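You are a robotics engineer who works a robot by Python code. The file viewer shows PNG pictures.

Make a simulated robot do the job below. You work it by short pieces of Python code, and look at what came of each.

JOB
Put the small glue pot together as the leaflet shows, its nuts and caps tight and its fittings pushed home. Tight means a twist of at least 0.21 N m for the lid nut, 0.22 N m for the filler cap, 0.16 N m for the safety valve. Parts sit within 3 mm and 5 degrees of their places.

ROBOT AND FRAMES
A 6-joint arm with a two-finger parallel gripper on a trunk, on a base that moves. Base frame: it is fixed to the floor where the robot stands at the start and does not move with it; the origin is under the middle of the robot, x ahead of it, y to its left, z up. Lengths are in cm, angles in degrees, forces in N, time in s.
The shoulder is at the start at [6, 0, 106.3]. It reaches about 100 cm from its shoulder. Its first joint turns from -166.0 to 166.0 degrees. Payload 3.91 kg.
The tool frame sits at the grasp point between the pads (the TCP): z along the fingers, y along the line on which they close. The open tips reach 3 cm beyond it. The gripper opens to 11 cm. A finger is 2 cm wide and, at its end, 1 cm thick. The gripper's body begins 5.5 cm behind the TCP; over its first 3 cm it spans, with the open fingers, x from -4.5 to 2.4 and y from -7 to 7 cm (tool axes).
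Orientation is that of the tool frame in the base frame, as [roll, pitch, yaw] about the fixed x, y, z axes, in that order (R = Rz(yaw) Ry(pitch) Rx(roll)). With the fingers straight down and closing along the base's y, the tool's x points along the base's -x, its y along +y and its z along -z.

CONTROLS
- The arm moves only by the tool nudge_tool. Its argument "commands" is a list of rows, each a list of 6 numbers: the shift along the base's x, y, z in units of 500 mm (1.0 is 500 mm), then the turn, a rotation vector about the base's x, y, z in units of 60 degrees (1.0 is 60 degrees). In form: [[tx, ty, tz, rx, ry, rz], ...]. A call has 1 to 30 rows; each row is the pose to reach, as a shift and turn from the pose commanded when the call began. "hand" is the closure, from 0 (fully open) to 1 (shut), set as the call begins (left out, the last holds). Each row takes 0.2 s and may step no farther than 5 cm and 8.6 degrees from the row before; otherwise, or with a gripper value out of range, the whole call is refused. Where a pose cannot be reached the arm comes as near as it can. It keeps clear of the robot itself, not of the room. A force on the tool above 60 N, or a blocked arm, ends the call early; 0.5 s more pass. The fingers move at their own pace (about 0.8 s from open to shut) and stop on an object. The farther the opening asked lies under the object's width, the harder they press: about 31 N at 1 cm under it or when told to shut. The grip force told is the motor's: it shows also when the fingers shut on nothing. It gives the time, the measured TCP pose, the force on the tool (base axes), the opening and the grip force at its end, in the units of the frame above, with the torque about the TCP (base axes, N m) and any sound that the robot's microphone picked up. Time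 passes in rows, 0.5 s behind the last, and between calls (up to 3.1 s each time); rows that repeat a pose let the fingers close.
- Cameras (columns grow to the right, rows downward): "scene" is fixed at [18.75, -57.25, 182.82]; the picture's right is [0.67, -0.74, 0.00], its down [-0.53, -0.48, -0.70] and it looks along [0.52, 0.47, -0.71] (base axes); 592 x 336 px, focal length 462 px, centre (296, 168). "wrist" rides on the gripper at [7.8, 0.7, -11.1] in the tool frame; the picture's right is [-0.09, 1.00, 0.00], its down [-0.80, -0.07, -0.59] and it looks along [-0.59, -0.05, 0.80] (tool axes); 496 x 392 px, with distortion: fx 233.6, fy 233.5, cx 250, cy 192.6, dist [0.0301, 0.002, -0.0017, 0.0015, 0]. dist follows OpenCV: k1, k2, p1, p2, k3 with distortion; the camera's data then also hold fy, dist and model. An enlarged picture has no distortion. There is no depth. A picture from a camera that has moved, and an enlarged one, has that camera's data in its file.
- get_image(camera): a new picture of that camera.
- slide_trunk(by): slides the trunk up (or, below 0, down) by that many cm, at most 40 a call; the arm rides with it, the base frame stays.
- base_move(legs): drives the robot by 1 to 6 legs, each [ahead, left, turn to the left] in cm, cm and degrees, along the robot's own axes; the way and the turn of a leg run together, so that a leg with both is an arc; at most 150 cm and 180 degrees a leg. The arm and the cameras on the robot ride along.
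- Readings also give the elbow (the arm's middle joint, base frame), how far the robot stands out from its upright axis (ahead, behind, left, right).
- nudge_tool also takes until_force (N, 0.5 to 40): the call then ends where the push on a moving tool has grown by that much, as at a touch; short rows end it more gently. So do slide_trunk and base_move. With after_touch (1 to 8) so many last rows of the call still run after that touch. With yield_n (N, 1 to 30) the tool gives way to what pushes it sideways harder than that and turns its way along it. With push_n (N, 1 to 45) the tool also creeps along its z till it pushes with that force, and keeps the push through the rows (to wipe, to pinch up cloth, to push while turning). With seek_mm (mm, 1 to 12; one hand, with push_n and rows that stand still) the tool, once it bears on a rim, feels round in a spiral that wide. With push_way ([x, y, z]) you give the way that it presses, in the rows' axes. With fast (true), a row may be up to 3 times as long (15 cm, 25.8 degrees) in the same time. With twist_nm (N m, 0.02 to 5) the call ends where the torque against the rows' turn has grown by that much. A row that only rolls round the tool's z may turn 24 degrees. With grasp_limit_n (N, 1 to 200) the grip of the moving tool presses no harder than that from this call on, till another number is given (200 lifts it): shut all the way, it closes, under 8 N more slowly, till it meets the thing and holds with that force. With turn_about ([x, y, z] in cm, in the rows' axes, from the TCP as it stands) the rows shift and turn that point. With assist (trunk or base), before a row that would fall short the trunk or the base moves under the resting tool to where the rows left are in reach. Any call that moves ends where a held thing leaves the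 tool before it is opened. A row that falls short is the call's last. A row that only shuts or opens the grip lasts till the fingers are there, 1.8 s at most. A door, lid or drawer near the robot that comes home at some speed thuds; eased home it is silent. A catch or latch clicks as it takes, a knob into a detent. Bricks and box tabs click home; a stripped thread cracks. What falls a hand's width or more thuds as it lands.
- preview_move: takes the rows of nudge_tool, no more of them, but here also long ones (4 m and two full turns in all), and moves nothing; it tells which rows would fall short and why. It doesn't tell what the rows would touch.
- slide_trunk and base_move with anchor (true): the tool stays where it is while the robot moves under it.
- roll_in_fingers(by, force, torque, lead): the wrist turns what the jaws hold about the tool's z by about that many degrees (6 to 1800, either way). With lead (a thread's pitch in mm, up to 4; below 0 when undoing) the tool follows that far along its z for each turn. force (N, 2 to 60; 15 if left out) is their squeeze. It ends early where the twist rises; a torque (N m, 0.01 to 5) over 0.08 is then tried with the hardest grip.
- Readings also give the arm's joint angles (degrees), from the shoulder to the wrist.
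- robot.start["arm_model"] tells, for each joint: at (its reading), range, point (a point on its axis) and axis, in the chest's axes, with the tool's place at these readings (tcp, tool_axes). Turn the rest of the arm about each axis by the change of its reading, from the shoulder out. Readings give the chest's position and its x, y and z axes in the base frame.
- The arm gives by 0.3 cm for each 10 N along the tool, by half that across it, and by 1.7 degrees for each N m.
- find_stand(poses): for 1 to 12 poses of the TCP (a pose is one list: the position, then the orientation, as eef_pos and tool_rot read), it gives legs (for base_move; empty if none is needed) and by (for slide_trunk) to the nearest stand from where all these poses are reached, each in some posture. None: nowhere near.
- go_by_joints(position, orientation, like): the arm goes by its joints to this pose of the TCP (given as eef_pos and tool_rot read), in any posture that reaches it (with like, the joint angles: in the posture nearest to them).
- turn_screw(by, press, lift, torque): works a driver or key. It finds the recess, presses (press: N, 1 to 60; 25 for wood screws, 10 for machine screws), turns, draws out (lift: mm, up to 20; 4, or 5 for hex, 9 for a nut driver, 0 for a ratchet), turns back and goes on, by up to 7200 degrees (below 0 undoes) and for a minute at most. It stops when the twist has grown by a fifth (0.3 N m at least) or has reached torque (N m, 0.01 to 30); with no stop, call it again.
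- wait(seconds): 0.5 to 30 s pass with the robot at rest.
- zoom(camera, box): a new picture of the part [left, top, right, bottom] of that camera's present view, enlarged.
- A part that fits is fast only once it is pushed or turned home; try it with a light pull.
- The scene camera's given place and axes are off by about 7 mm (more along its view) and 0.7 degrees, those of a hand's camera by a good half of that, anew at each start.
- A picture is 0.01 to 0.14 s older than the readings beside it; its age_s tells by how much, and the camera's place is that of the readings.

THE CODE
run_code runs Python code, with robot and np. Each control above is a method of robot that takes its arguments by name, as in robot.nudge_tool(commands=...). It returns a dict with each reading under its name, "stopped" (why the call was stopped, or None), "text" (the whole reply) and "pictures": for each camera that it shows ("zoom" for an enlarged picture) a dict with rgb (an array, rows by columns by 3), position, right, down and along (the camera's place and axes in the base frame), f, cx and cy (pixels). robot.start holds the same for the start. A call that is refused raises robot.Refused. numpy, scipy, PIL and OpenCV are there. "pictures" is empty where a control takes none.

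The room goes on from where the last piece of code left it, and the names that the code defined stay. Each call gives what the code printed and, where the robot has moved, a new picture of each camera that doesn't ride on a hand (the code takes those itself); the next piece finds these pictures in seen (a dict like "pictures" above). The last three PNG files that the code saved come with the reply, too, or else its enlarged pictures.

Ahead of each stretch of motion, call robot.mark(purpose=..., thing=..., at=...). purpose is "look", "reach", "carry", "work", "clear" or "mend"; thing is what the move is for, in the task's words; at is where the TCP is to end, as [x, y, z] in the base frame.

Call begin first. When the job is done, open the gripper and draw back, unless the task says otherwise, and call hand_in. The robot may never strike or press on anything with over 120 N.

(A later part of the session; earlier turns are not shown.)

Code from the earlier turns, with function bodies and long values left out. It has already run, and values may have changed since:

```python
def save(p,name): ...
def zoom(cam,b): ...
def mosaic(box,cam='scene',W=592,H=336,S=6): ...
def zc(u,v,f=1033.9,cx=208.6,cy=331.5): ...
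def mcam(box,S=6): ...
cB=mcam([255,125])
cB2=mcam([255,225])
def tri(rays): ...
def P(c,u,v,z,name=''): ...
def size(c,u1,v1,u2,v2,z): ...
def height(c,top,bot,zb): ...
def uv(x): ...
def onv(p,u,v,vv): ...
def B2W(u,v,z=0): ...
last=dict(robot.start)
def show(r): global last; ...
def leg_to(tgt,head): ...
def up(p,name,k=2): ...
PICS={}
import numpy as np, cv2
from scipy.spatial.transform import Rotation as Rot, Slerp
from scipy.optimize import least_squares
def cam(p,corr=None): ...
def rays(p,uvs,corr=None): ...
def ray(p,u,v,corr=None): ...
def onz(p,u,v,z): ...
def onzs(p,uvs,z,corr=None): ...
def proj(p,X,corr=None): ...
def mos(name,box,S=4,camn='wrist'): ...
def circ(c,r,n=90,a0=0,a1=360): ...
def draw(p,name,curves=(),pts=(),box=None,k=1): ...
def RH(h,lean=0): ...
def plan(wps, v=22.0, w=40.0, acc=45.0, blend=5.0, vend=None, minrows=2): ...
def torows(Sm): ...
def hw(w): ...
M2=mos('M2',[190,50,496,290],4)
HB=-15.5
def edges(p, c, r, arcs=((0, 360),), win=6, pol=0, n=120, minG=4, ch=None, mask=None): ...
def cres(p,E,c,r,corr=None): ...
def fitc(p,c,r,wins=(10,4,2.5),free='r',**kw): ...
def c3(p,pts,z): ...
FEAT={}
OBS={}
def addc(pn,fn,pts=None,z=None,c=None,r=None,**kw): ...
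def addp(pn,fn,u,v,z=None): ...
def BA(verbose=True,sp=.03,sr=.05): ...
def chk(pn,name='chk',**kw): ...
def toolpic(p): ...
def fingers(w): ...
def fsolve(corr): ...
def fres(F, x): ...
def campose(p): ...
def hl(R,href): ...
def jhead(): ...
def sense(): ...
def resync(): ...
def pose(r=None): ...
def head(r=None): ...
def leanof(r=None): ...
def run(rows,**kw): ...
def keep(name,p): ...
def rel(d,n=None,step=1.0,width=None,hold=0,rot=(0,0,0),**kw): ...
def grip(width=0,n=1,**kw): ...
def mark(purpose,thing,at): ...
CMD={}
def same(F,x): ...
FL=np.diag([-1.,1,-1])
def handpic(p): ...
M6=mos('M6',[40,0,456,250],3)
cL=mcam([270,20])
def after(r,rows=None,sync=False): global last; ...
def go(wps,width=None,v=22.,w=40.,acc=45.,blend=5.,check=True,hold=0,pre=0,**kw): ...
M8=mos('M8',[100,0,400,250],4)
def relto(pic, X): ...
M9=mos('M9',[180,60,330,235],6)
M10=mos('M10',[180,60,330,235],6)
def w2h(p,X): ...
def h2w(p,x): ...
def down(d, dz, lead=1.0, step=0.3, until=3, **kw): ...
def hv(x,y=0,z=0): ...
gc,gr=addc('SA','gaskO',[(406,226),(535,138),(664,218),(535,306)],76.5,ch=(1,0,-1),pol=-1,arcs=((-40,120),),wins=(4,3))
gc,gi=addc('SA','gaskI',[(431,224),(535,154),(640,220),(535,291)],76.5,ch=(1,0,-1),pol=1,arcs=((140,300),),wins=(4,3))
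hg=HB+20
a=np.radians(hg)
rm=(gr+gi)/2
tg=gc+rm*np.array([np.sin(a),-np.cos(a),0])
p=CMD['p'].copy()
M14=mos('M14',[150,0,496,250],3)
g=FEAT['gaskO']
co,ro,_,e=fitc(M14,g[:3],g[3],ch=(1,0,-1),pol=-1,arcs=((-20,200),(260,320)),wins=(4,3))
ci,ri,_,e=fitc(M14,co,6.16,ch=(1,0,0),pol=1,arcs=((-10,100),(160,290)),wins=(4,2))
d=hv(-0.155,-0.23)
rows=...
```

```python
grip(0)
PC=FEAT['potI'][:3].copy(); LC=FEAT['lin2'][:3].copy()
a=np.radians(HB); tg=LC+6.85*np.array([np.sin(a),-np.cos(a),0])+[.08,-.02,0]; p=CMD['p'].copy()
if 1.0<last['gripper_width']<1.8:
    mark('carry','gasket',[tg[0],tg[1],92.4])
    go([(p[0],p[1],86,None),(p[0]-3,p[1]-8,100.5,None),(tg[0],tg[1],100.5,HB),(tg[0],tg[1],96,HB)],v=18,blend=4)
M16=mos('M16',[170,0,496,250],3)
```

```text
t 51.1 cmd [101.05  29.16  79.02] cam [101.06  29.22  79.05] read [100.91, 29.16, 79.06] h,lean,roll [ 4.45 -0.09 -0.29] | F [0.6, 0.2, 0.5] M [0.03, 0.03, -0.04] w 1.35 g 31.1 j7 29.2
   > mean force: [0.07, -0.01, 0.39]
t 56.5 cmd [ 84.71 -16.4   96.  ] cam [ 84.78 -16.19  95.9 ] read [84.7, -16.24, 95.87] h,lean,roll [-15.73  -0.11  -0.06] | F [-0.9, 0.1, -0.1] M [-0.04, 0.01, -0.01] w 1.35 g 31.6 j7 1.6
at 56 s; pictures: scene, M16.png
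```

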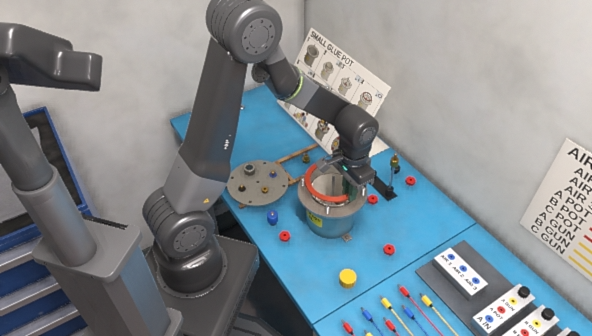

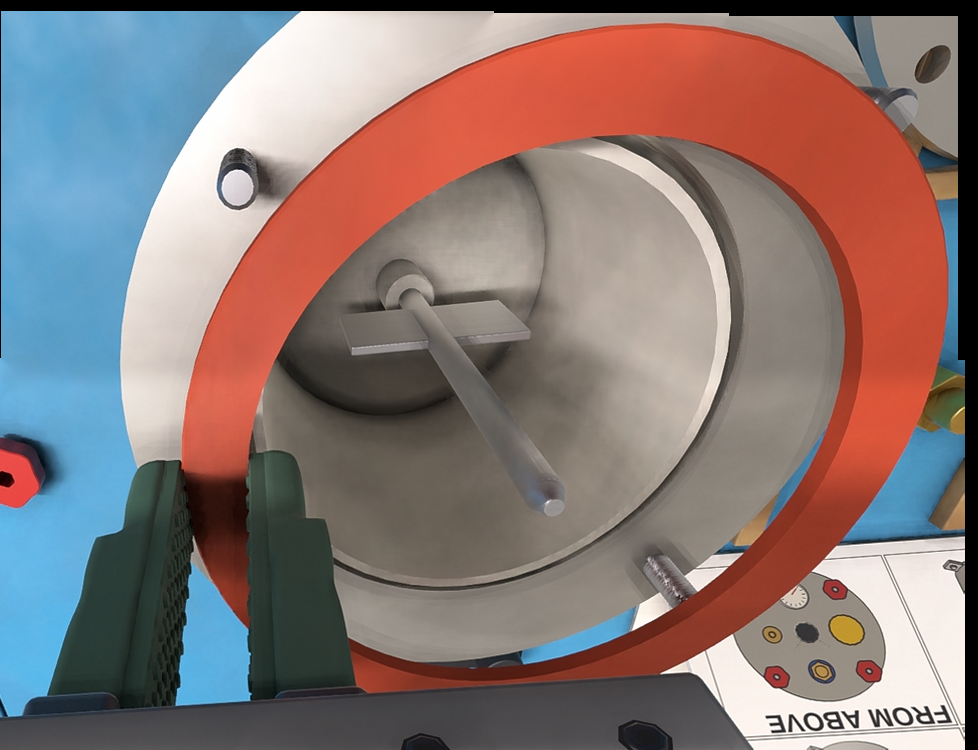

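```python
def tiltpic(p,c,tx,ty):
    # the same picture in a frame whose origin is c and whose z is the tilted axis
    Rt=Rot.from_rotvec(np.radians([tx,ty,0])).as_matrix(); q=dict(p)
    q.update(position=Rt.T@(np.array(p['position'])-c),right=Rt.T@p['right'],down=Rt.T@p['down'],along=Rt.T@p['along']); return q
def fit_tilt(p,c,specs,wins=(10,5,3),tilt=(0,0),prior=None):
    # specs: (offset xyz, r, edge kwargs) of circles on one body
    x=np.r_[c,tilt]; edges(p,c,1.)
    for w in wins:
        q=tiltpic(p,x[:3],*x[3:]); Es=[edges(q,np.array(o,float),r,win=w,**kw) for o,r,kw in specs]
        def rs(x):
            q=tiltpic(p,x[:3],*x[3:]); o_=[cres(q,E,np.array(o,float),r) for E,(o,r,kw) in zip(Es,specs) if len(E)]
            if prior is not None: o_.append(prior(x))
            return np.concatenate(o_)
        s=least_squares(rs,x,loss='cauchy',f_scale=max(.4,w/8)); x=s.x
    return x,float(np.median(np.abs(s.fun))),Es
hp=handpic(M16)
x,e,Es=fit_tilt(hp,np.array([0,6.85,-2.5]),[((0,0,0),7.572,dict(ch=(0,1,1),pol=1,arcs=((10,150),(200,255)))),((0,0,0),6.173,dict(ch=(1,0,0),pol=1,arcs=((0,130),))),((0,0,0),6.173,dict(ch=(0,1,1),pol=-1,arcs=((170,255),)))])
print('ring in hand',x.round(3),e); gw=h2w(M16,x[:3]); print(gw)
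draw(M16,'c1',pts=np.concatenate(Es))
print('liner',addc('M16','lin2',pol=1,arcs=((-15,140),),wins=(8,3,2)))
print('pot',addc('M16','potO',pol=-1,ch=(1,0,0),arcs=((205,270),),wins=(8,3,2)))
addc('M16','S2',[(222,186),(238,170),(254,188),(238,206)],91.93,wins=(2,1.5),pol=-1)
print('rod top',onz(M16,554,507.5,94.7), 'tool',M16['tcp'])
```

```text
ring in hand [-0.122  6.886 -2.517 -0.282 -0.348] 0.35721854514488866
[86.52925747 -9.534738   93.37172749]
M16 lin2 [86.571 -9.65  89.331] 5.707 47 0.19
liner (array([86.57050303, -9.64989165, 89.33118477]), np.float64(5.707033235641774))
M16 potO [86.561 -9.591 89.066] 9.485 18 0.15
pot (array([86.56122811, -9.59087373, 89.06616187]), np.float64(9.48463889146827))
M16 S2 [ 79.322 -13.638  91.93 ] 0.298 120 0.08
rod top [86.53161839 -9.64507477 94.7       ] tool [ 84.78493893 -16.19485647  95.89637578]
at 56 s; pictures: c1.png
```

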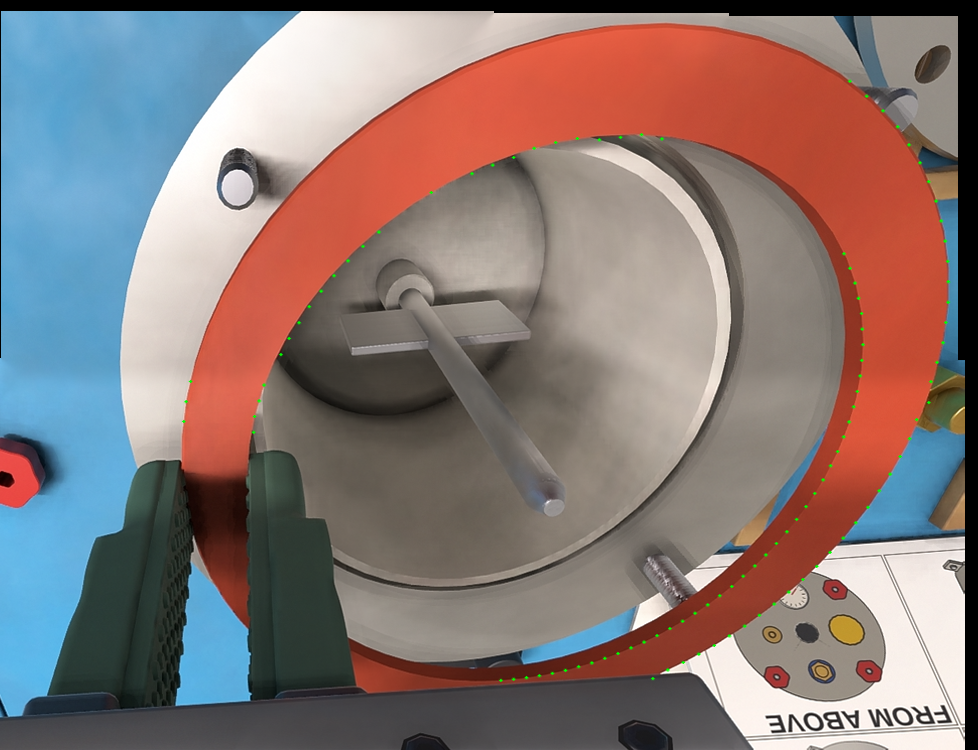

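```python
down([0.035,-0.09],4.3,lead=.8,step=.25,until=2.5)
M17=mos('M17',[170,0,496,250],3)
hp=handpic(M17)
x,e,Es=fit_tilt(hp,np.array([0,6.85,-2.5]),[((0,0,0),7.572,dict(ch=(0,1,1),pol=1,arcs=((10,150),(200,255)))),((0,0,0),6.173,dict(ch=(0,1,1),pol=-1,arcs=((170,255),)))])
print('ring in hand',x.round(3),e,h2w(M17,x[:3]))
print(fitc(M17,FEAT['lin2'][:3],5.696,pol=1,arcs=((0,240),),wins=(8,3,2))[::3])
```

```text
t 60.0 cmd [ 84.74 -16.49  92.3 ] cam [ 84.78 -16.48  92.31] read [84.63, -16.5, 92.27] h,lean,roll [-15.7   -0.04  -0.1 ] | F [-0.2, 0.3, 0.0] M [-0.04, -0.01, -0.01] w 1.35 g 30.6 j7 1.4
   > stopped in row 15: the force on the tool changed by as much as was asked; the commanded pose now lies on the row's line, as far along as the tool got
ring in hand [-0.068  6.813 -2.34  -1.103  0.672] 0.38968637248097926 [86.55295911 -9.90699178 89.95484645]
(array([86.52081456, -9.83219654, 89.33118477]), 0.2380920811598649)
at 60 s; pictures: scene, M17.png
```

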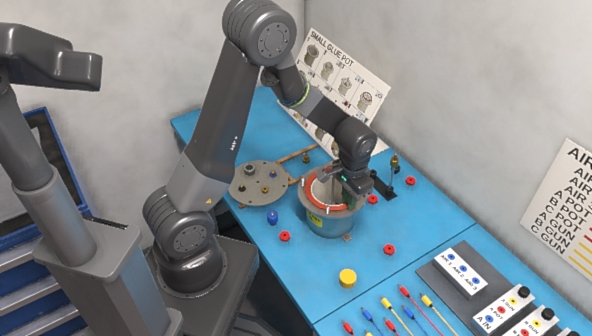

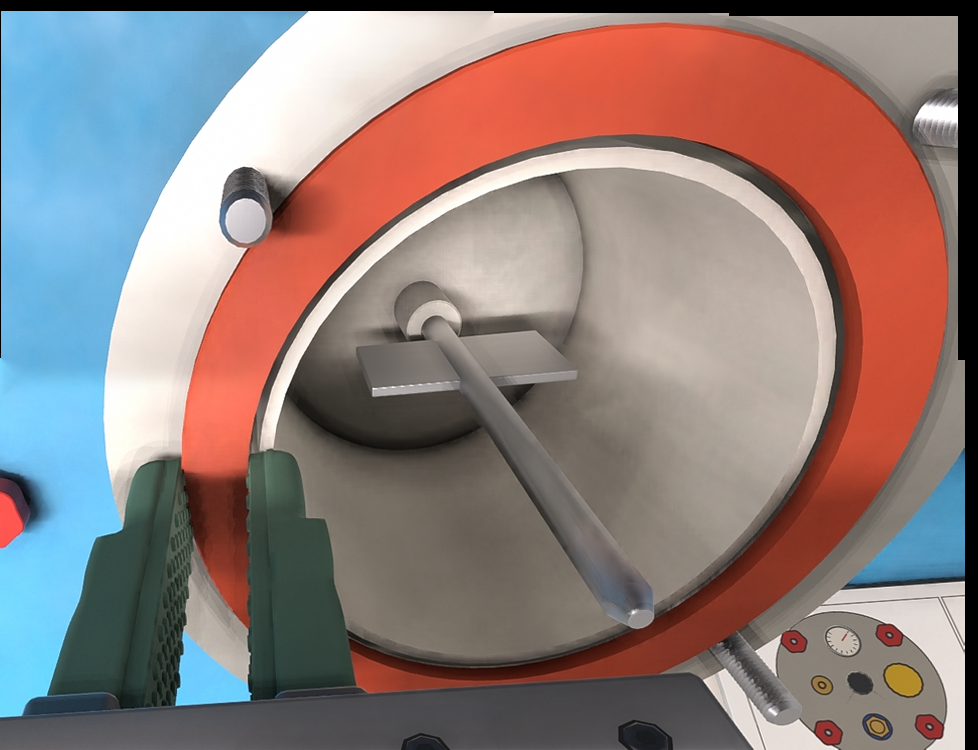

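```python
HB=-15.75; th=np.radians(HB); U=np.array([np.cos(th),np.sin(th),0]); V=np.array([-np.sin(th),np.cos(th),0])
nk,e=tri([ray(PICS['SA'],506,463),ray(M2,1071,608)]); print('neck',nk,e,uv(nk)-uv(FEAT['lidC']))
mark('clear','gasket',CMD['p']+[0,0,5])
rel([0,0,0.06],n=1,width=2.4,hold=1)
p=CMD['p'].copy()
mark('reach','lid',[nk[0],nk[1],81.2])
go([(p[0],p[1],100,HB),(nk[0]+.5,nk[1]-12,99.5,HB),(nk[0],nk[1],93,HB),(nk[0],nk[1],86,HB)],width=5.6,v=22,blend=4)
M18=mos('M18',[0,0,400,250],3)
SC=mos('SC',[290,155,388,210],6,'scene')
```

```text
neck [83.19233971 20.36858527 79.90912512] [0.09, 0.09] [-0.1  5.1]
t 60.7 cmd [ 84.74 -16.49  92.36] cam [ 84.81 -16.47  92.34] read [84.67, -16.49, 92.3] h,lean,roll [-15.69  -0.11  -0.08] | F [0.3, 0.3, 0.6] M [0.0, 0.01, 0.02] w 2.42 g 0.0 j7 1.4
t 64.5 cmd [83.19 20.37 86.  ] cam [83.22 20.47 86.2 ] read [83.03, 20.37, 86.04] h,lean,roll [-15.71   0.11  -0.02] | F [-0.2, 0.1, -0.7] M [0.02, 0.01, 0.0] w 5.66 g 0.0 j7 52.7
at 64 s; pictures: scene, M18.png, SC.png
```

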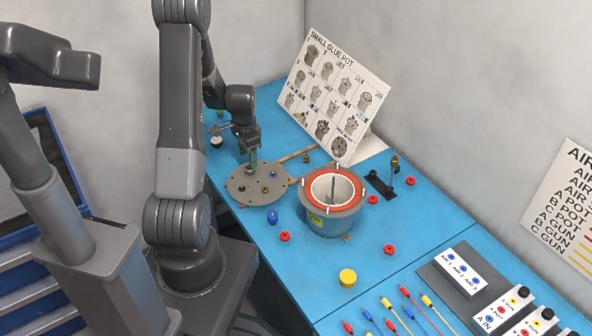

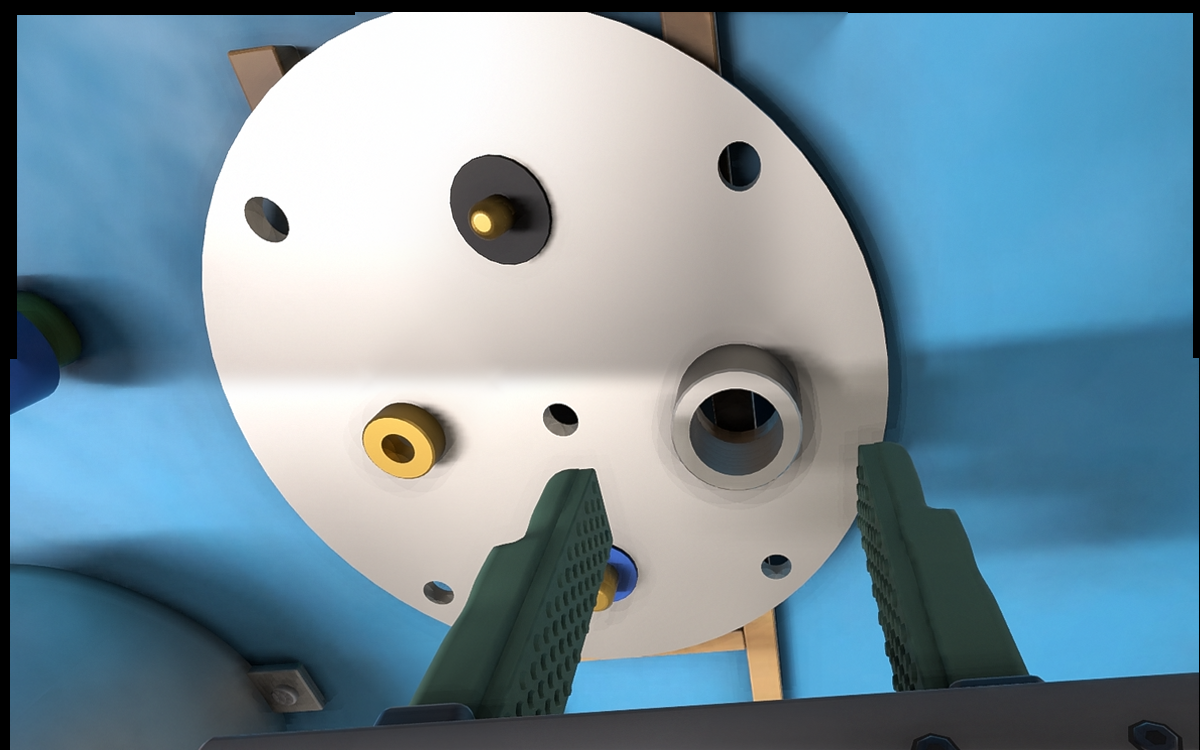

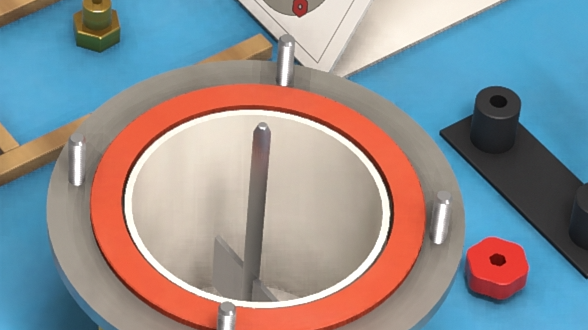

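```python
zl=77.93
H={}
for n,pts in dict(H1=[(245,213),(262,197),(289,226),(273,242)],H2=[(718,164),(737,142),(761,168),(741,191)],C=[(543,418),(559,403.5),(578,421),(562,436)],H4=[(424,591),(437,581),(454,594),(440,604)],H3=[(761.5,567),(777,555),(791,566),(776,579)]).items():
    c,r_=c3(M18,pts,zl); c,r_,E,e=fitc(M18,c,r_,pol=1,wins=(2.5,2)); H[n]=c; print(n,c.round(3),round(r_,3),round(e,2))
    if n!='H4': addp('M18','lid'+n,*proj(M18,c))
addc('M18','neckI',[(690,430),(737,389),(783,430),(737,475)],79.9,pol=1,wins=(2.5,2))
addc('M2','neckI',[(1048,611),(1072,594),(1097,605),(1068,624)],79.9,pol=1,wins=(2.5,2))
addc('SA','neckI',[(484,463),(506,447),(529,462),(506,479)],79.9,pol=1,wins=(2.5,2))
addc('M18','bossI',[(381,446),(393,434),(409,451),(397,463)],79,pol=1,wins=(2.5,2))
addc('M2','bossI',[(960,521),(968,513),(977,518),(969,526)],79,pol=1,wins=(2,1.5))
addp('M18','gstubT',481,221.5,79.6);addp('M2','gstubT',1119,493);addp('SA','gstubT',460,574)
addp('M2','rstubT',927,622,79.6);addp('SA','rstubT',647,488)
BA(sp=.07,sr=.08,verbose=False); print({k:FEAT[k].round(3) for k in('lidC','lidH1','lidH2','lidH3','neckI','bossI','gstubT','rstubT','S2')})
zl=np.mean([FEAT['lid'+k][2] for k in('C','H1','H2','H3')])
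H={k:onz(M18,*proj(M18,v),zl) for k,v in H.items()}
print({k:(np.array([(v-H['C'])@U,(v-H['C'])@V])).round(3) for k,v in H.items()})
for k in('neckI','bossI','gstubT','rstubT'): d=FEAT[k][:3]-FEAT['lidC']; print(k,round(d@U,3),round(d@V,3),round(d[2],3))
cn,rn,_,e=fitc(M18,FEAT['neckI'][:3],FEAT['neckI'][3],pol=1,wins=(4,2)); print(cn,w2h(M18,cn))
print('neck outer',fitc(M18,cn,1.6,pol=-1,arcs=((140,200),),wins=(6,3))[:2], size(M18,672,430,802,430,cn[2]))
print('lid edge',fitc(M18,H['C'],9.48,pol=-1,ch=(1,0,0),arcs=((40,140),(230,290)),wins=(6,3))[:2])
```

```text
H1 [74.64  11.461 77.93 ] 0.512 0.08
H2 [77.817 22.774 77.93 ] 0.512 0.09
C [81.888 15.526 77.93 ] 0.51 0.07
H4 [85.953  8.284 77.93 ] 0.51 0.06
H3 [89.133 19.592 77.93 ] 0.509 0.06
M18 neckI [83.306 20.533 79.9  ] 1.244 120 0.09
M2 neckI [83.191 20.425 79.9  ] 1.232 120 0.05
SA neckI [83.246 20.48  79.9  ] 1.231 120 0.07
M18 bossI [80.648 11.244 79.   ] 0.451 120 0.05
M2 bossI [80.548 11.002 79.   ] 0.443 120 0.06
wrist [ 0.544 -0.23   0.101 -0.174 -0.479  0.362] sd [0.031 0.046 0.07  0.057 0.056 0.058] 
scene [ 0.242  0.621 -1.354 -0.135 -0.009  0.463] cost 50.2
{'lidC': array([81.867, 15.493, 77.903]), 'lidH1': array([74.639, 11.431, 77.906]), 'lidH2': array([77.809, 22.727, 77.92 ]), 'lidH3': array([89.092, 19.551, 77.906]), 'neckI': array([83.272, 20.497, 79.906,  1.237]), 'bossI': array([80.653, 11.169, 78.902,  0.45 ]), 'gstubT': array([76.546, 16.936, 79.411]), 'rstubT': array([87.105, 13.945, 79.451]), 'S2': array([ 79.282, -13.725,  91.819,   0.299])}
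{'H1': array([-5.878, -5.887]), 'H2': array([-5.891,  5.877]), 'C': array([0., 0.]), 'H4': array([ 5.885, -5.873]), 'H3': array([5.876, 5.886])}
neckI -0.007 5.197 2.003
bossI 0.005 -4.492 0.999
gstubT -5.514 -0.056 1.509
rstubT 5.461 -0.068 1.548
[83.30628542 20.52031234 79.90578965] [ 0.0597792   0.07045061 -6.28968721]
neck outer (array([83.31010194, 20.52112009, 79.90578965]), np.float64(1.6944929224451437)) 3.43
lid edge (array([81.88981445, 15.51096735, 77.90868039]), np.float64(9.507982840091605))
at 64 s; pictures: none, as the robot has not moved
```

```python
tg=relto(M18,[cn[0],cn[1],zl+3.2]); print(tg)
mark('reach','lid',tg)
go([(*tg,HB)],v=8,width=4.8)
grip(0)
p=CMD['p'].copy()
mark('carry','lid',[87.9,-4.7,93.6])
go([(p[0],p[1],85,HB)],v=6,hold=2)
M19=mos('M19',[0,0,340,250],3)
```

```text
[83.27999763 20.41455009 80.91330368]
t 65.8 cmd [83.28 20.41 80.91] cam [83.38 20.48 80.89] read [83.23, 20.37, 80.87] h,lean,roll [-15.76   0.1   -0.07] | F [0.0, 0.0, 0.3] M [0.02, -0.05, -0.01] w 4.82 g 0.1 j7 52.6
t 66.9 cmd [83.28 20.41 80.91] cam [83.28 20.54 81.03] read [83.28, 20.41, 80.92] h,lean,roll [-15.79   0.02  -0.13] | F [-0.1, 0.0, 1.0] M [-0.09, -0.1, -0.11] w 3.49 g 31.0 j7 52.6
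   > mean force: [-0.02, 0.19, -0.18]
t 68.4 cmd [83.28 20.41 85.  ] cam [83.5  20.59 85.2 ] read [83.46, 20.49, 85.12] h,lean,roll [-15.78   0.23   0.08] | F [0.8, -1.1, -5.7] M [0.26, -0.08, -0.01] w 3.49 g 30.7 j7 52.6
   > mean force: [-0.38, 0.09, -6.1]
at 68 s; pictures: scene, M19.png
```

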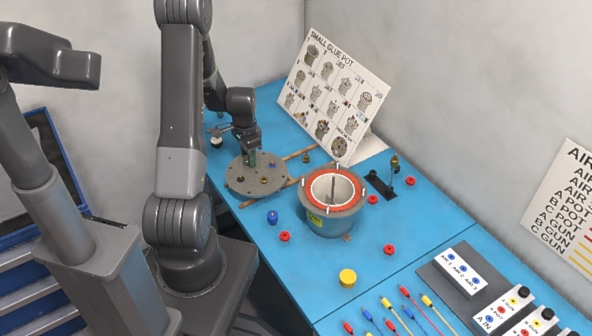

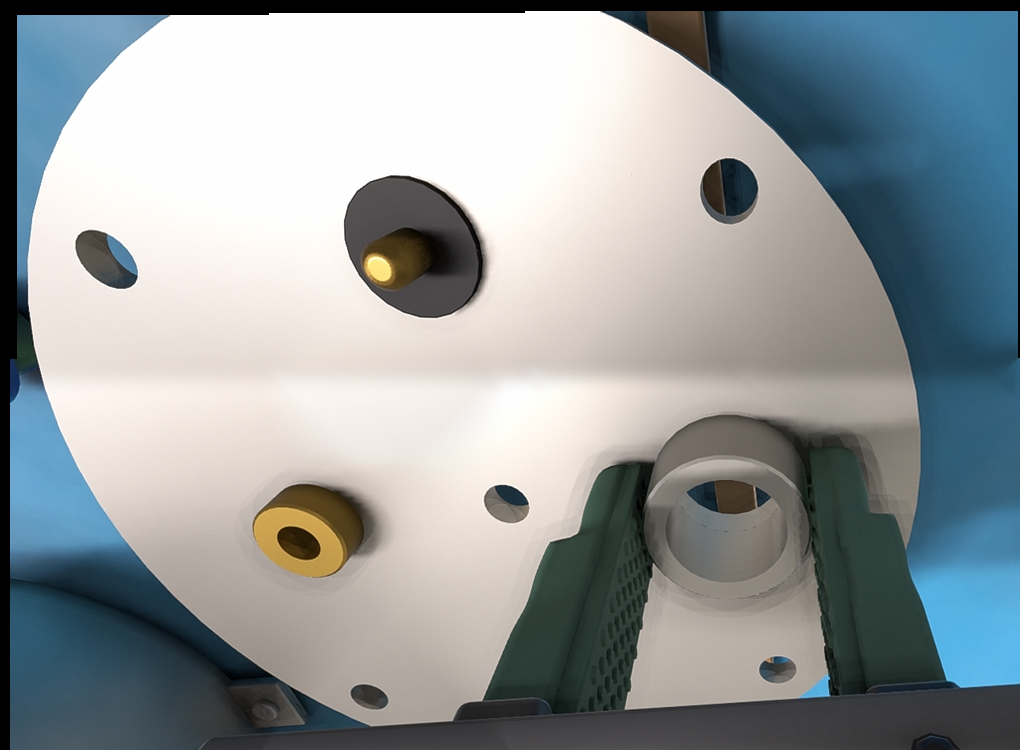

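```python
LM=dict(H1=(-5.883,-5.883),H2=(-5.883,5.883),C=(0,0),H4=(5.883,-5.883),H3=(5.883,5.883))
def bodypic(p,x):
    Rt=Rot.from_rotvec(np.radians(x[3:6])).as_matrix(); q=dict(p)
    q.update(position=Rt.T@(np.array(p['position'])-x[:3]),right=Rt.T@p['right'],down=Rt.T@p['down'],along=Rt.T@p['along']); return q
def fit_body(p,x,specs,wins=(8,4,2)):
    x=np.array(x,float)
    for w in wins:
        q=bodypic(p,x); Es=[edges(q,np.array(o,float),r,win=w,n=60,**kw) for o,r,kw in specs]
        def rs(x):
            q=bodypic(p,x); return np.concatenate([cres(q,E,np.array(o,float),r) for E,(o,r,kw) in zip(Es,specs) if len(E)])
        s=least_squares(rs,x,loss='cauchy',f_scale=max(.4,w/8)); x=s.x
    return x,float(np.median(np.abs(s.fun))),np.concatenate([E for E in Es if len(E)])
lidspec=[((*v,0),.51,dict(pol=1)) for v in LM.values()]+[((0,-4.5,1),.45,dict(pol=1))]
hp=handpic(M19)
px=dict(H1=(107,259),H2=(729,191),C=(506.5,503.5),H4=(369,697),H3=(777.5,669.5))
s=least_squares(lambda x:np.concatenate([proj(bodypic(hp,x),np.array([*LM[k],0.]))-px[k] for k in px]),[0,-5.2,-3.1,0,0,0])
xl,e,E=fit_body(hp,s.x,lidspec,wins=(4,2)); print(s.x.round(3),xl.round(3),e)
print('tool',hl(M19['R'],HB))
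```

```text
[-0.129 -5.22  -3.199  0.092 -0.115 -0.01 ] [-0.126 -5.226 -3.189  0.153  0.029 -0.006] 0.13618912937343336
tool (np.float64(-15.77762619603989), np.float64(0.22713669290702862), np.float64(0.07677465559574302))
at 68 s; pictures: none, as the robot has not moved
```

```python
PC=FEAT['potI'][:3].copy(); print(PC,FEAT['S1'],FEAT['S2'],FEAT['S4'])
off=hv(xl[0],xl[1]); tg=np.array([86.49,-9.74,0])-off-[0.05,0.12,0]
p=CMD['p'].copy()
go([(p[0],p[1],101,HB),(tg[0],tg[1],101,HB),(tg[0],tg[1],99.3,HB)],v=15,acc=30,blend=5)
M20=mos('M20',[0,0,420,250],3)
```

```text
[86.52921371 -9.68840988 89.07573318] [ 90.5778312  -16.92272771  91.91730693   0.29698247] [ 79.28217001 -13.7254234   91.81883482   0.29931867] [93.7228586  -5.64508403 91.96121861  0.29837384]
t 72.6 cmd [87.98 -4.86 99.3 ] cam [87.89 -4.88 99.56] read [87.94, -4.8, 99.43] h,lean,roll [-15.79   0.21   0.2 ] | F [-0.9, 0.0, -6.1] M [0.28, -0.09, 0.03] w 3.49 g 31.2 j7 17.3
at 73 s; pictures: scene, M20.png
```

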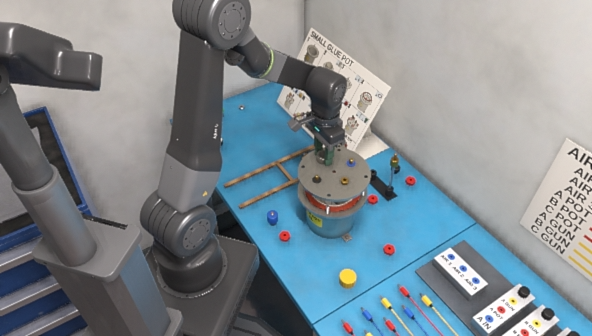

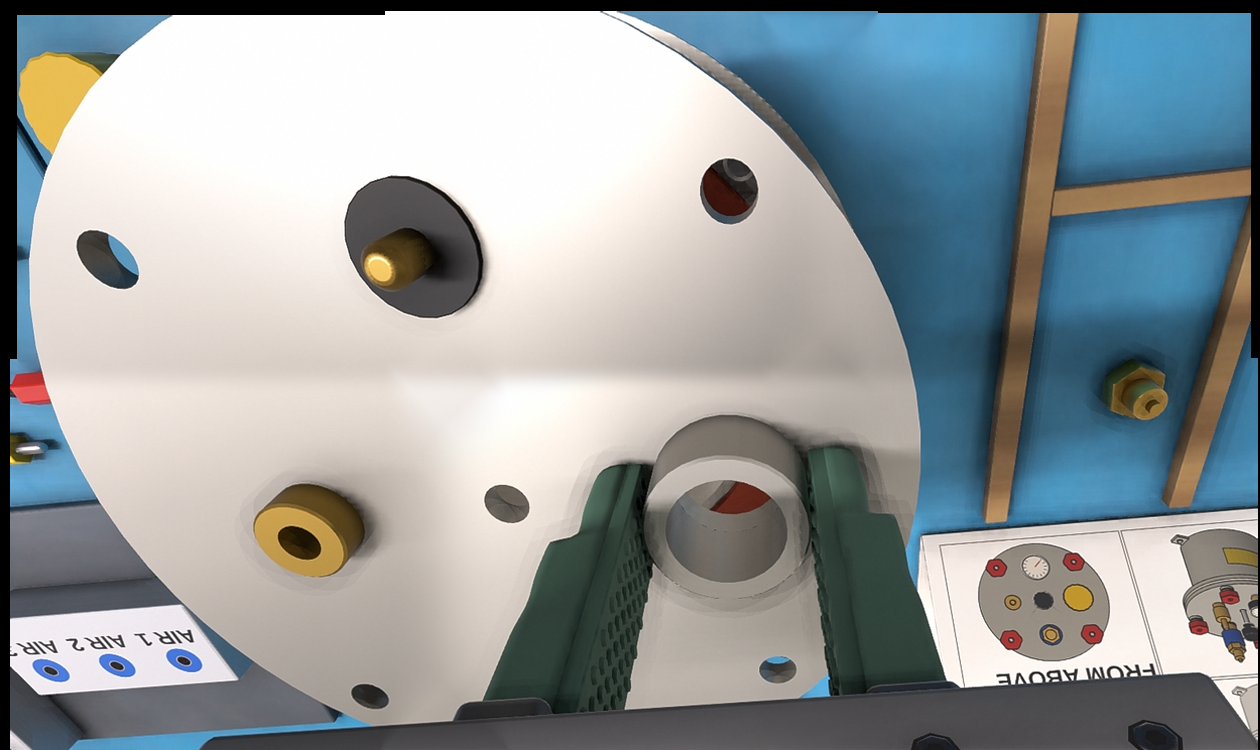

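```python
M21=mos('M21',[205,30,288,95],6)
SD=mos('SD',[285,140,383,235],6,'scene')
xl,e,E=fit_body(handpic(M20),xl,lidspec[:2]+lidspec[3:],wins=(4,2)); print(xl.round(3),e)
for k,v in LM.items(): print(k,h2w(M20,xl[:3]+Rot.from_rotvec(np.radians(xl[3:])).apply([*v,0])).round(3))
PC=np.array([86.51,-9.70,89.08])
STUD={n:PC+a*5.883*U+b*5.883*V+[0,0,2.84] for n,a,b in(('S1',1,-1),('S2',-1,-1),('S3',-1,1),('S4',1,1))}; print(STUD)
draw(M21,'c1',curves=[circ(STUD['S3'],.3,24)],box=[150,110,310,290],k=5)
print('valve',onz(M20,1152,406,FEAT['valveT'][2]),FEAT['valveT'])
```

```text
[-0.119 -5.225 -3.202  0.268  0.031  0.016] 0.1540387276816345
H1 [ 79.112 -13.929  96.269]
H2 [82.31  -2.607 96.366]
C [86.372 -9.868 96.336]
H4 [ 90.434 -17.128  96.306]
H3 [93.633 -5.806 96.402]
{'S1': array([ 90.57523999, -16.95900832,  91.92      ]), 'S2': array([ 79.25099168, -13.76523999,  91.92      ]), 'S3': array([82.44476001, -2.44099168, 91.92      ]), 'S4': array([93.76900832, -5.63476001, 91.92      ])}
valve [99.90107647 11.26285637 79.19703925] [100.18376687  11.41806571  79.19703925]
at 73 s; pictures: M21.png, SD.png, c1.png
```

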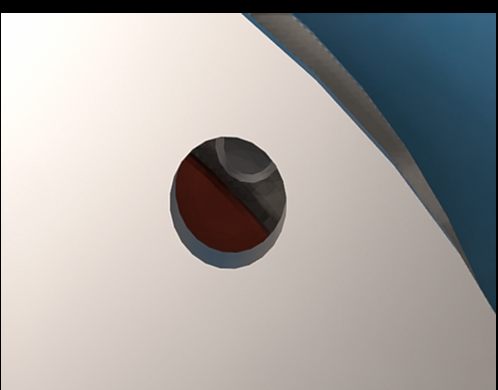

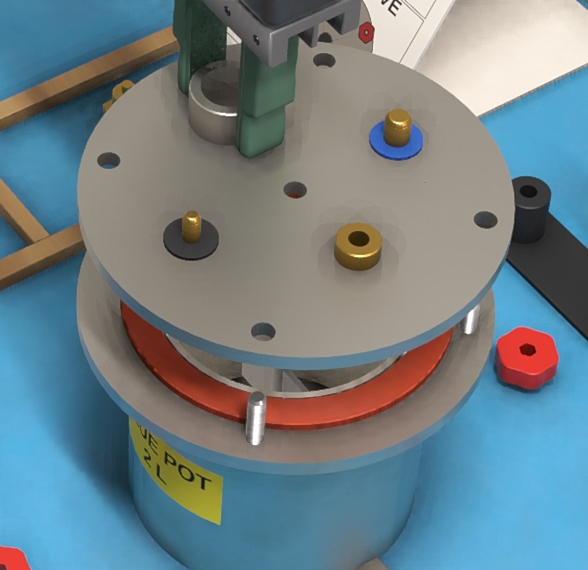

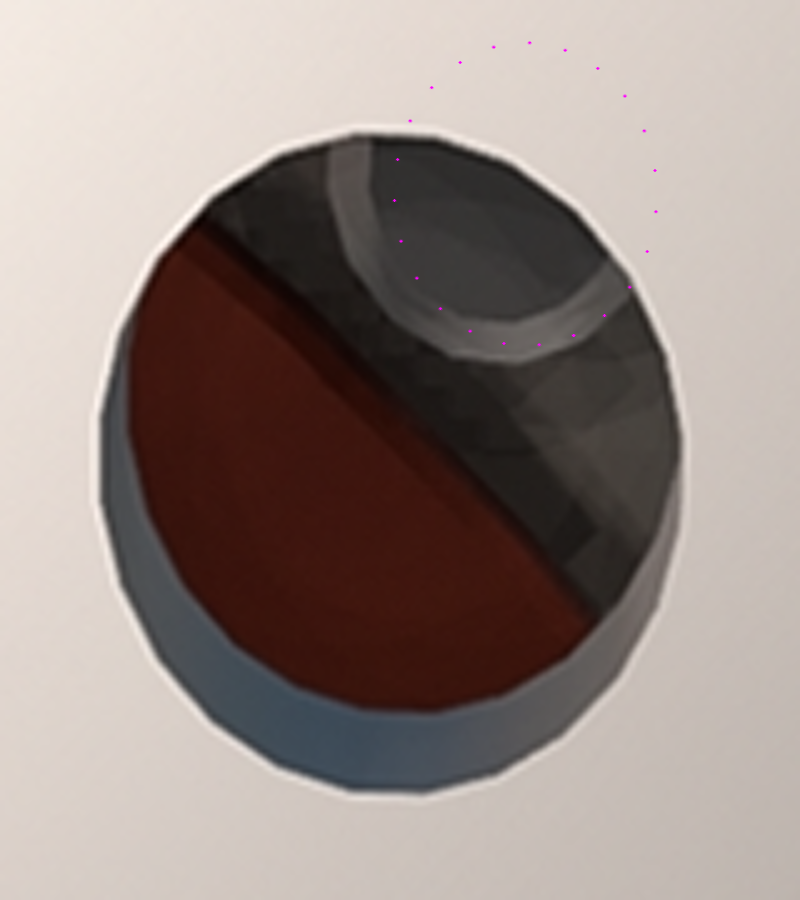

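```python
down([0.07,0.12],3.2,lead=.7,step=.3,until=3)
M22=mos('M22',[205,30,288,95],6)
draw(M22,'c1',curves=[circ(STUD['S3'],.3,24)],box=[150,110,310,290],k=5)
M23=mos('M23',[0,0,420,250],3)
```

```text
t 75.3 cmd [88.05 -4.74 96.1 ] cam [87.97 -4.61 96.23] read [88.03, -4.72, 96.32] h,lean,roll [-15.73   0.13   0.19] | F [1.1, 0.3, -6.7] M [0.29, -0.07, 0.01] w 3.49 g 31.1 j7 17.6
at 75 s; pictures: scene, M22.png, c1.png, M23.png
```

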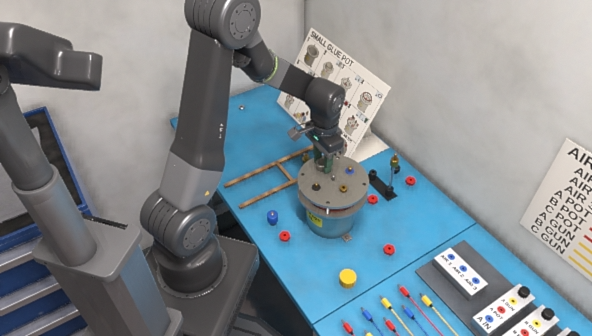

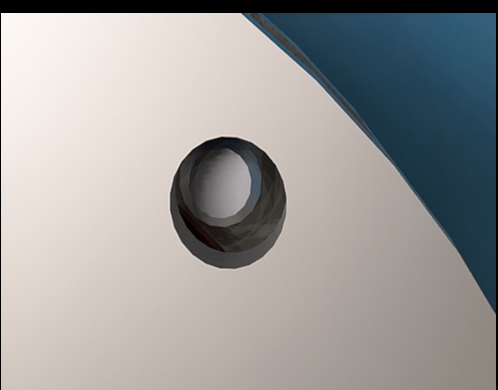

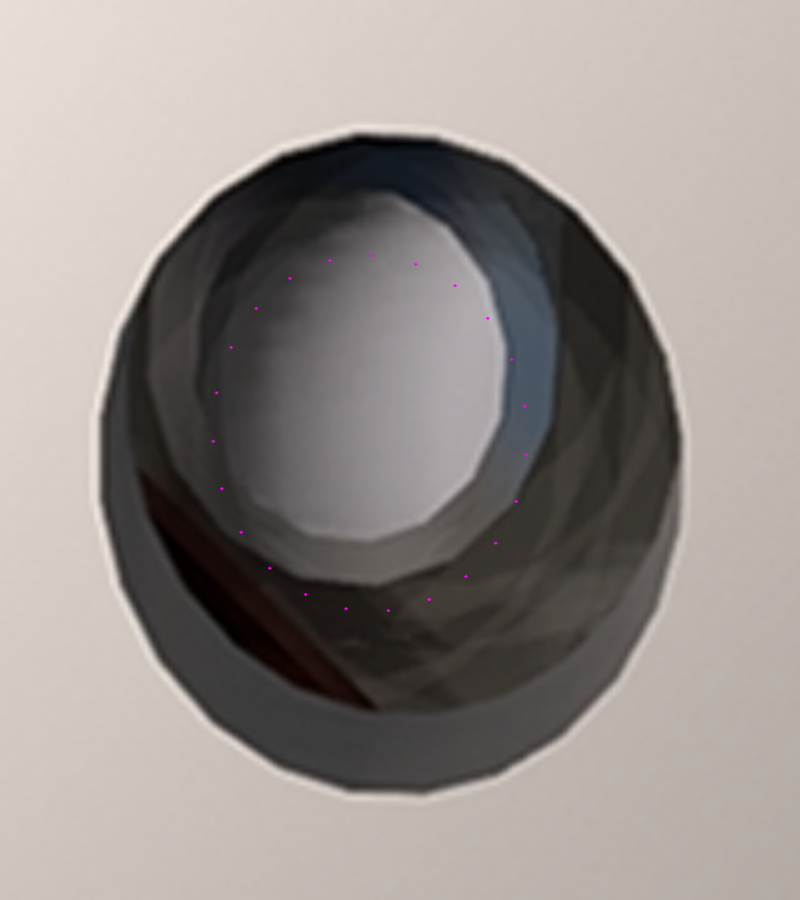

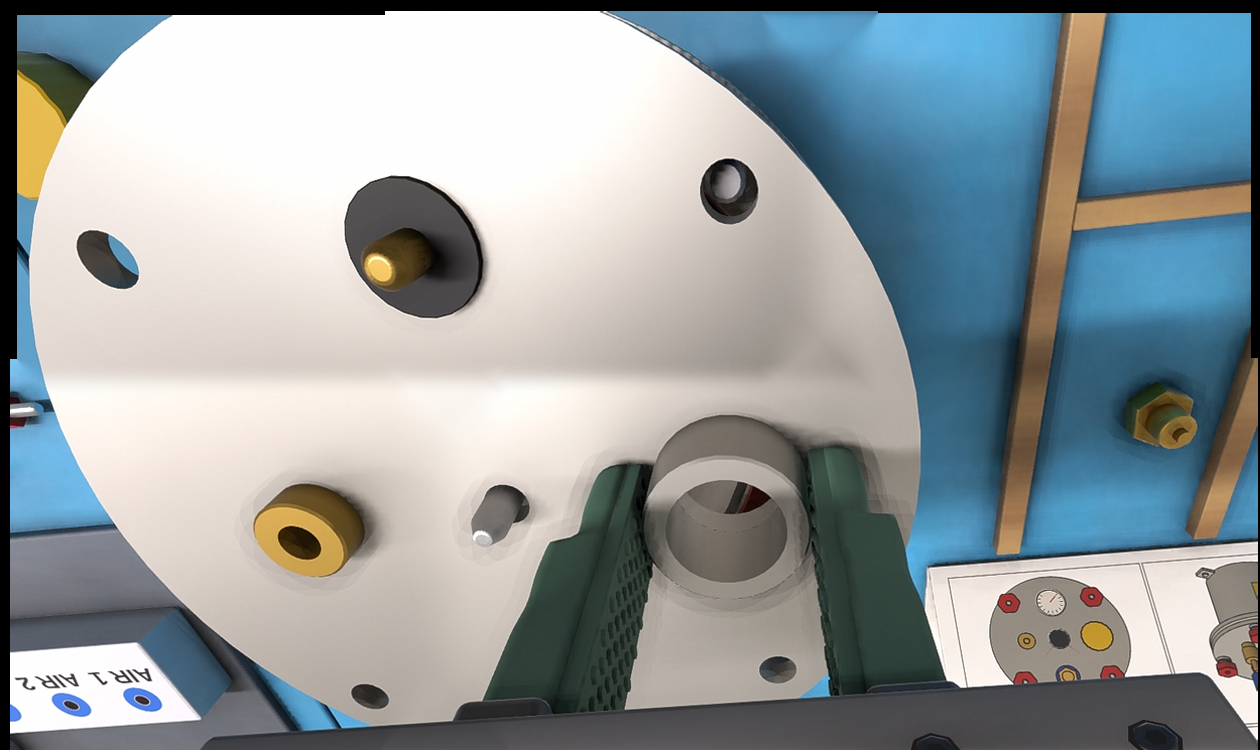

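```python
s3=onz(M22,219.8,182.8,91.92); h2=h2w(M22,xl[:3]+Rot.from_rotvec(np.radians(xl[3:])).apply([-5.883,5.883,0])); d=s3-h2; print(d)
down(d[:2]*.9,3.3,lead=.3,step=.25,until=8)
M24=mos('M24',[0,0,420,250],3)
SE=mos('SE',[285,140,383,235],6,'scene')
```

```text
[-0.05560327 -0.08777076 -1.13289006]
t 78.8 cmd [88.   -4.82 93.49] cam [87.88 -4.8  93.5 ] read [87.91, -4.79, 93.47] h,lean,roll [-15.78   0.13  -0.26] | F [-0.1, 0.3, -5.6] M [0.29, -0.11, 0.05] w 3.49 g 31.1 j7 18.3
   > stopped in row 14: the force on the tool changed by as much as was asked; the commanded pose now lies on the row's line, as far along as the tool got
at 79 s; pictures: scene, M24.png, SE.png
```

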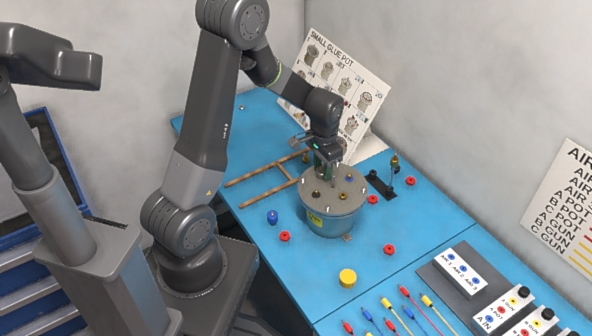

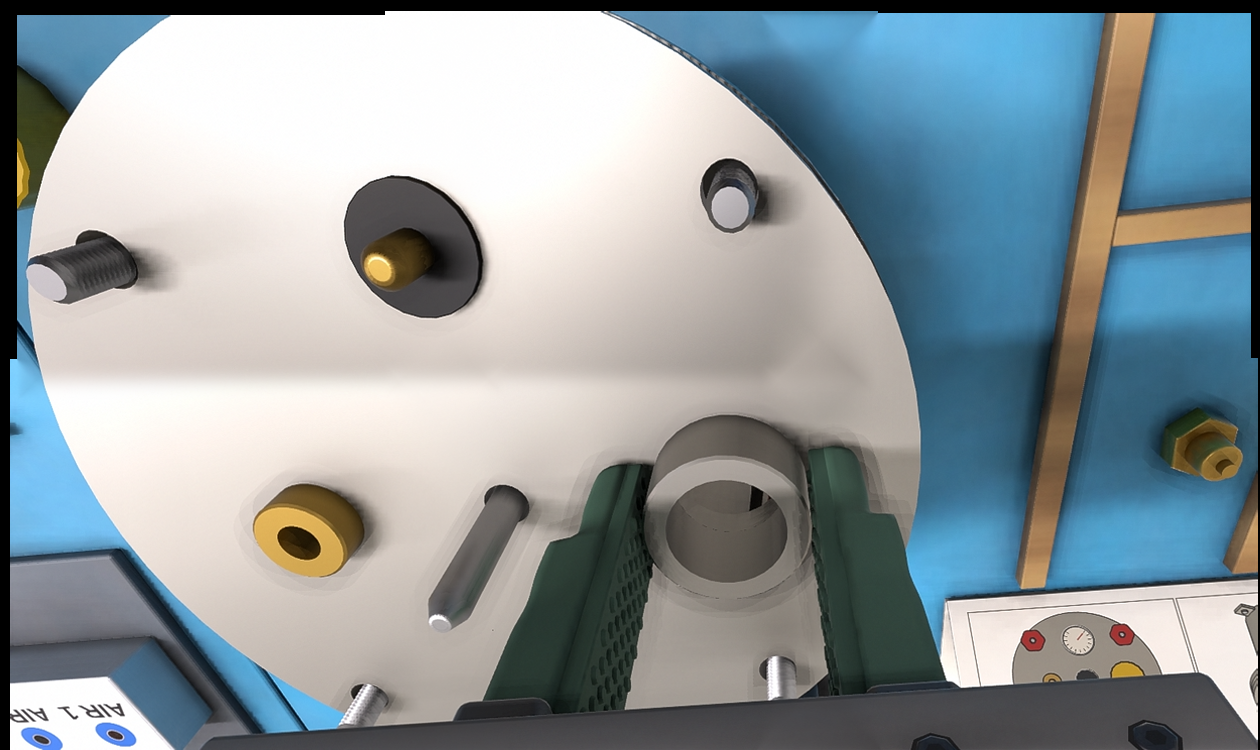

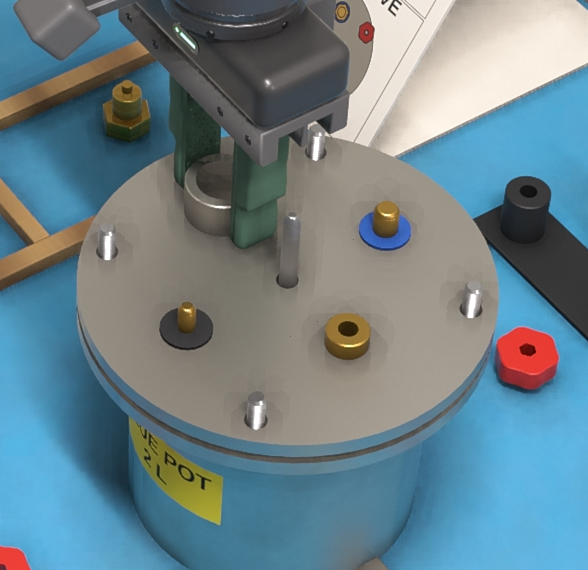

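```python
T=76.05
SA=PICS['SA'];SB=PICS['SB']
PART=dict(w1=onz(SA,219,200,76.62),w2=onz(SA,268,240,76.62),w3=FEAT['wash3'][:3].copy(),w4=FEAT['wash4'][:3].copy(),strainer=onz(SA,328,117,79.8),gauge=onz(SA,309,298,79.6),reg=onz(SA,643,736,80.8),knob=onz(M8,328,350,78.6),cap=onz(cB2,557,308,79.2))
def uv(x): x=np.array(x,float); return np.array([x[:2]@U[:2],x[:2]@V[:2]]).round(2)
for k,v in PART.items(): print(k,v.round(2),uv(v),np.linalg.norm(v[:2]-[45.6,.25]).round(1))
print('leaflet corner',uv(onz(M9,672,617,T)),uv(onz(M8,755,583,T)),uv(onz(M24,945,600,T)),uv(onz(cB,535,258,T)),'top',onv(cL,727,405,28.8))
print('plate',uv(onz(M10,741,833,76.4)),uv(onz(M6,316,427,76.4)),uv(onz(M6,239,201,76.4)),uv(onz(M6,160,209,76.4)),'tube',uv(FEAT['tubeT']),'pot',uv(PC))
def boxpts(x0,x1,y0,y1,z0,z1,s=.7):
    g=[np.linspace(a,b,max(2,int(abs(b-a)/s)+2)) for a,b in((x0,x1),(y0,y1),(z0,z1))]
    P_=np.array(np.meshgrid(*g)).reshape(3,-1).T
    m=np.zeros(len(P_),bool)
    for i,(a,b) in enumerate(((x0,x1),(y0,y1),(z0,z1))): m|=np.isclose(P_[:,i],a)|np.isclose(P_[:,i],b)
    return P_[m]
def cylpts(r,z0,z1): return np.concatenate([circ([0,0,z],r,40) for z in np.arange(z0,z1,1.)])
HBODY={'body':np.r_[boxpts(-2.4,4.5,-7,7,5.5,8.5),boxpts(-3,4.5,-7,7,8.5,12)],'cam':np.r_[boxpts(-11,-6,-1.6,3,9.8,14.5),boxpts(-6,-3,-1,2.4,10.5,14)],'wrist':np.r_[cylpts(5,12,16),cylpts(7.5,16,28)]}
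def handpts(w):
    f=np.r_[boxpts(-1,1,w/2,w/2+1.05,-3,-.4,.4),boxpts(-1,1,w/2,w/2+1.8,-.4,5.5,.5)]
    return dict(HBODY,fing=np.r_[f,f*[1,-1,1]])
def cyl(c,r,z0,z1):
    def f(X):
        a=np.hypot(X[:,0]-c[0],X[:,1]-c[1])-r; b=np.maximum(z0-X[:,2],X[:,2]-z1)
        return np.hypot(np.maximum(a,0),np.maximum(b,0))+np.minimum(np.maximum(a,b),0)
    return f
def leaflet(X):
    u=X@U-101.8;v=X@V;z=X[:,2]-T; s_,c_=.509,.861
    a=np.c_[-u*c_+z*s_, z-25.8, np.maximum(28.6-v,v-71)]
    return np.linalg.norm(np.maximum(a,0),axis=1)+np.minimum(a.max(1),0)
def LP(a,b,z=0): return np.r_[(PC+a*U+b*V)[:2],z]
OBST={'leaflet':leaflet,'wall':lambda X:121.3-X@U,'pot':cyl(PC,7,76,89),'lid':cyl(PC,9.5,88.2,90.4),'rod':cyl(PC,.4,90,94.7),'neck':cyl(LP(0,5.2),1.7,90,92.4),
 'tube':cyl(FEAT['tubeT'],1.3,76,93.2),'holder':cyl(FEAT['holdS'],1.3,76,79.4),'boss':cyl(LP(0,-4.5),1,90,91.4),'gstub':cyl(LP(-5.5,0),.4,90,91.9),'rstub':cyl(LP(5.5,0),.5,90,91.9)}
for k,v in STUD.items(): OBST[k]=cyl(v,.4,90,91.92)
for k in('nutA','nutB','nutC','nutD'): OBST[k]=cyl(FEAT[k],1.7,76,78.05)
for k,r_ in(('strainer',1.6),('gauge',2.1),('reg',1.6),('knob',1.5),('cap',2.2)): OBST[k]=cyl(PART[k],r_,76,PART[k][2])
OBST['valve']=cyl(FEAT['valveT'],1.3,76,79.2)
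def clear(Sm,w,skip=(),lim=2.0,held=None,pr=True):
    best={}; HP=handpts(w)
    if held is not None: HP['held']=held
    for q in Sm:
        R=RH(q[3],q[4] if len(q)>4 else 0)
        for hn,P_ in HP.items():
            X=R.apply(P_@FL)+q[:3]
            for on,f in OBST.items():
                if on in skip: continue
                d=f(X).min()
                if d<best.get((hn,on),(lim,))[0]: best[(hn,on)]=(round(float(d),2),np.round(q[:3],1).tolist())
    if pr: print('clear',best)
    return best
for h in(-120,-110,-100,-90,0,30,180):
    print(h,end=' '); clear([np.r_[PART['w4'][:2],z,HB+h,0] for z in(79.05,82,85,88)],3.2,lim=2.5)
```

```text
w1 [89.4  51.52 76.62] [72.06 73.85] 67.4
w2 [88.94 46.57 76.62] [72.96 68.96] 63.4
w3 [105.5   47.91  76.62] [88.53 74.74] 76.5
w4 [105.27  -3.92  76.7 ] [102.39  24.81] 59.8
strainer [96.54 49.26 79.8 ] [79.54 73.61] 70.7
gauge [85.23 38.17 79.6 ] [71.67 59.88] 54.9
reg [74.42  1.96 80.8 ] [71.09 22.09] 28.9
knob [114.81 -13.22  78.6 ] [114.09  18.44] 70.5
cap [ 73.12 -26.04  79.2 ] [77.44 -5.21] 38.1
leaflet corner [101.03  28.55] [100.95  28.59] [101.39  28.16] [101.86  28.8 ] top (array([116.96,  28.8 ]), np.float64(101.8))
plate [104.19  22.07] [104.86  22.01] [104.28  10.13] [108.29  10.09] tube [106.37  12.59] pot [85.89 14.15]
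-120 clear {('cam', 'leaflet'): (-0.96, [105.3, -3.9, 79.0]), ('fing', 'leaflet'): (1.91, [105.3, -3.9, 79.0]), ('fing', 'holder'): (1.3, [105.3, -3.9, 79.0])}
-110 clear {('cam', 'leaflet'): (0.34, [105.3, -3.9, 79.0]), ('fing', 'leaflet'): (2.32, [105.3, -3.9, 79.0]), ('fing', 'holder'): (1.5, [105.3, -3.9, 79.0])}
-100 clear {('body', 'leaflet'): (1.82, [105.3, -3.9, 79.0]), ('body', 'lid'): (2.04, [105.3, -3.9, 82.0]), ('cam', 'leaflet'): (1.82, [105.3, -3.9, 79.0]), ('fing', 'holder'): (1.89, [105.3, -3.9, 79.0])}
-90 clear {('body', 'leaflet'): (0.79, [105.3, -3.9, 79.0]), ('body', 'lid'): (1.81, [105.3, -3.9, 79.0]), ('fing', 'holder'): (2.41, [105.3, -3.9, 79.0])}
0 clear {('body', 'leaflet'): (-0.05, [105.3, -3.9, 79.0]), ('cam', 'lid'): (1.09, [105.3, -3.9, 79.0]), ('fing', 'leaflet'): (0.39, [105.3, -3.9, 79.0]), ('fing', 'holder'): (1.93, [105.3, -3.9, 79.0])}
30 clear {('body', 'leaflet'): (1.12, [105.3, -3.9, 79.0]), ('cam', 'pot'): (1.61, [105.3, -3.9, 79.0]), ('cam', 'lid'): (-0.88, [105.3, -3.9, 79.0]), ('cam', 'S4'): (0.19, [105.3, -3.9, 79.0]), ('fing', 'leaflet'): (1.0, [105.3, -3.9, 79.0]), ('fing', 'holder'): (1.33, [105.3, -3.9, 79.0])}
180 clear {('body', 'leaflet'): (1.76, [105.3, -3.9, 79.0]), ('cam', 'leaflet'): (2.19, [105.3, -3.9, 79.0]), ('fing', 'leaflet'): (0.39, [105.3, -3.9, 79.0]), ('fing', 'holder'): (1.93, [105.3, -3.9, 79.0])}
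at 79 s; pictures: none, as the robot has not moved
```

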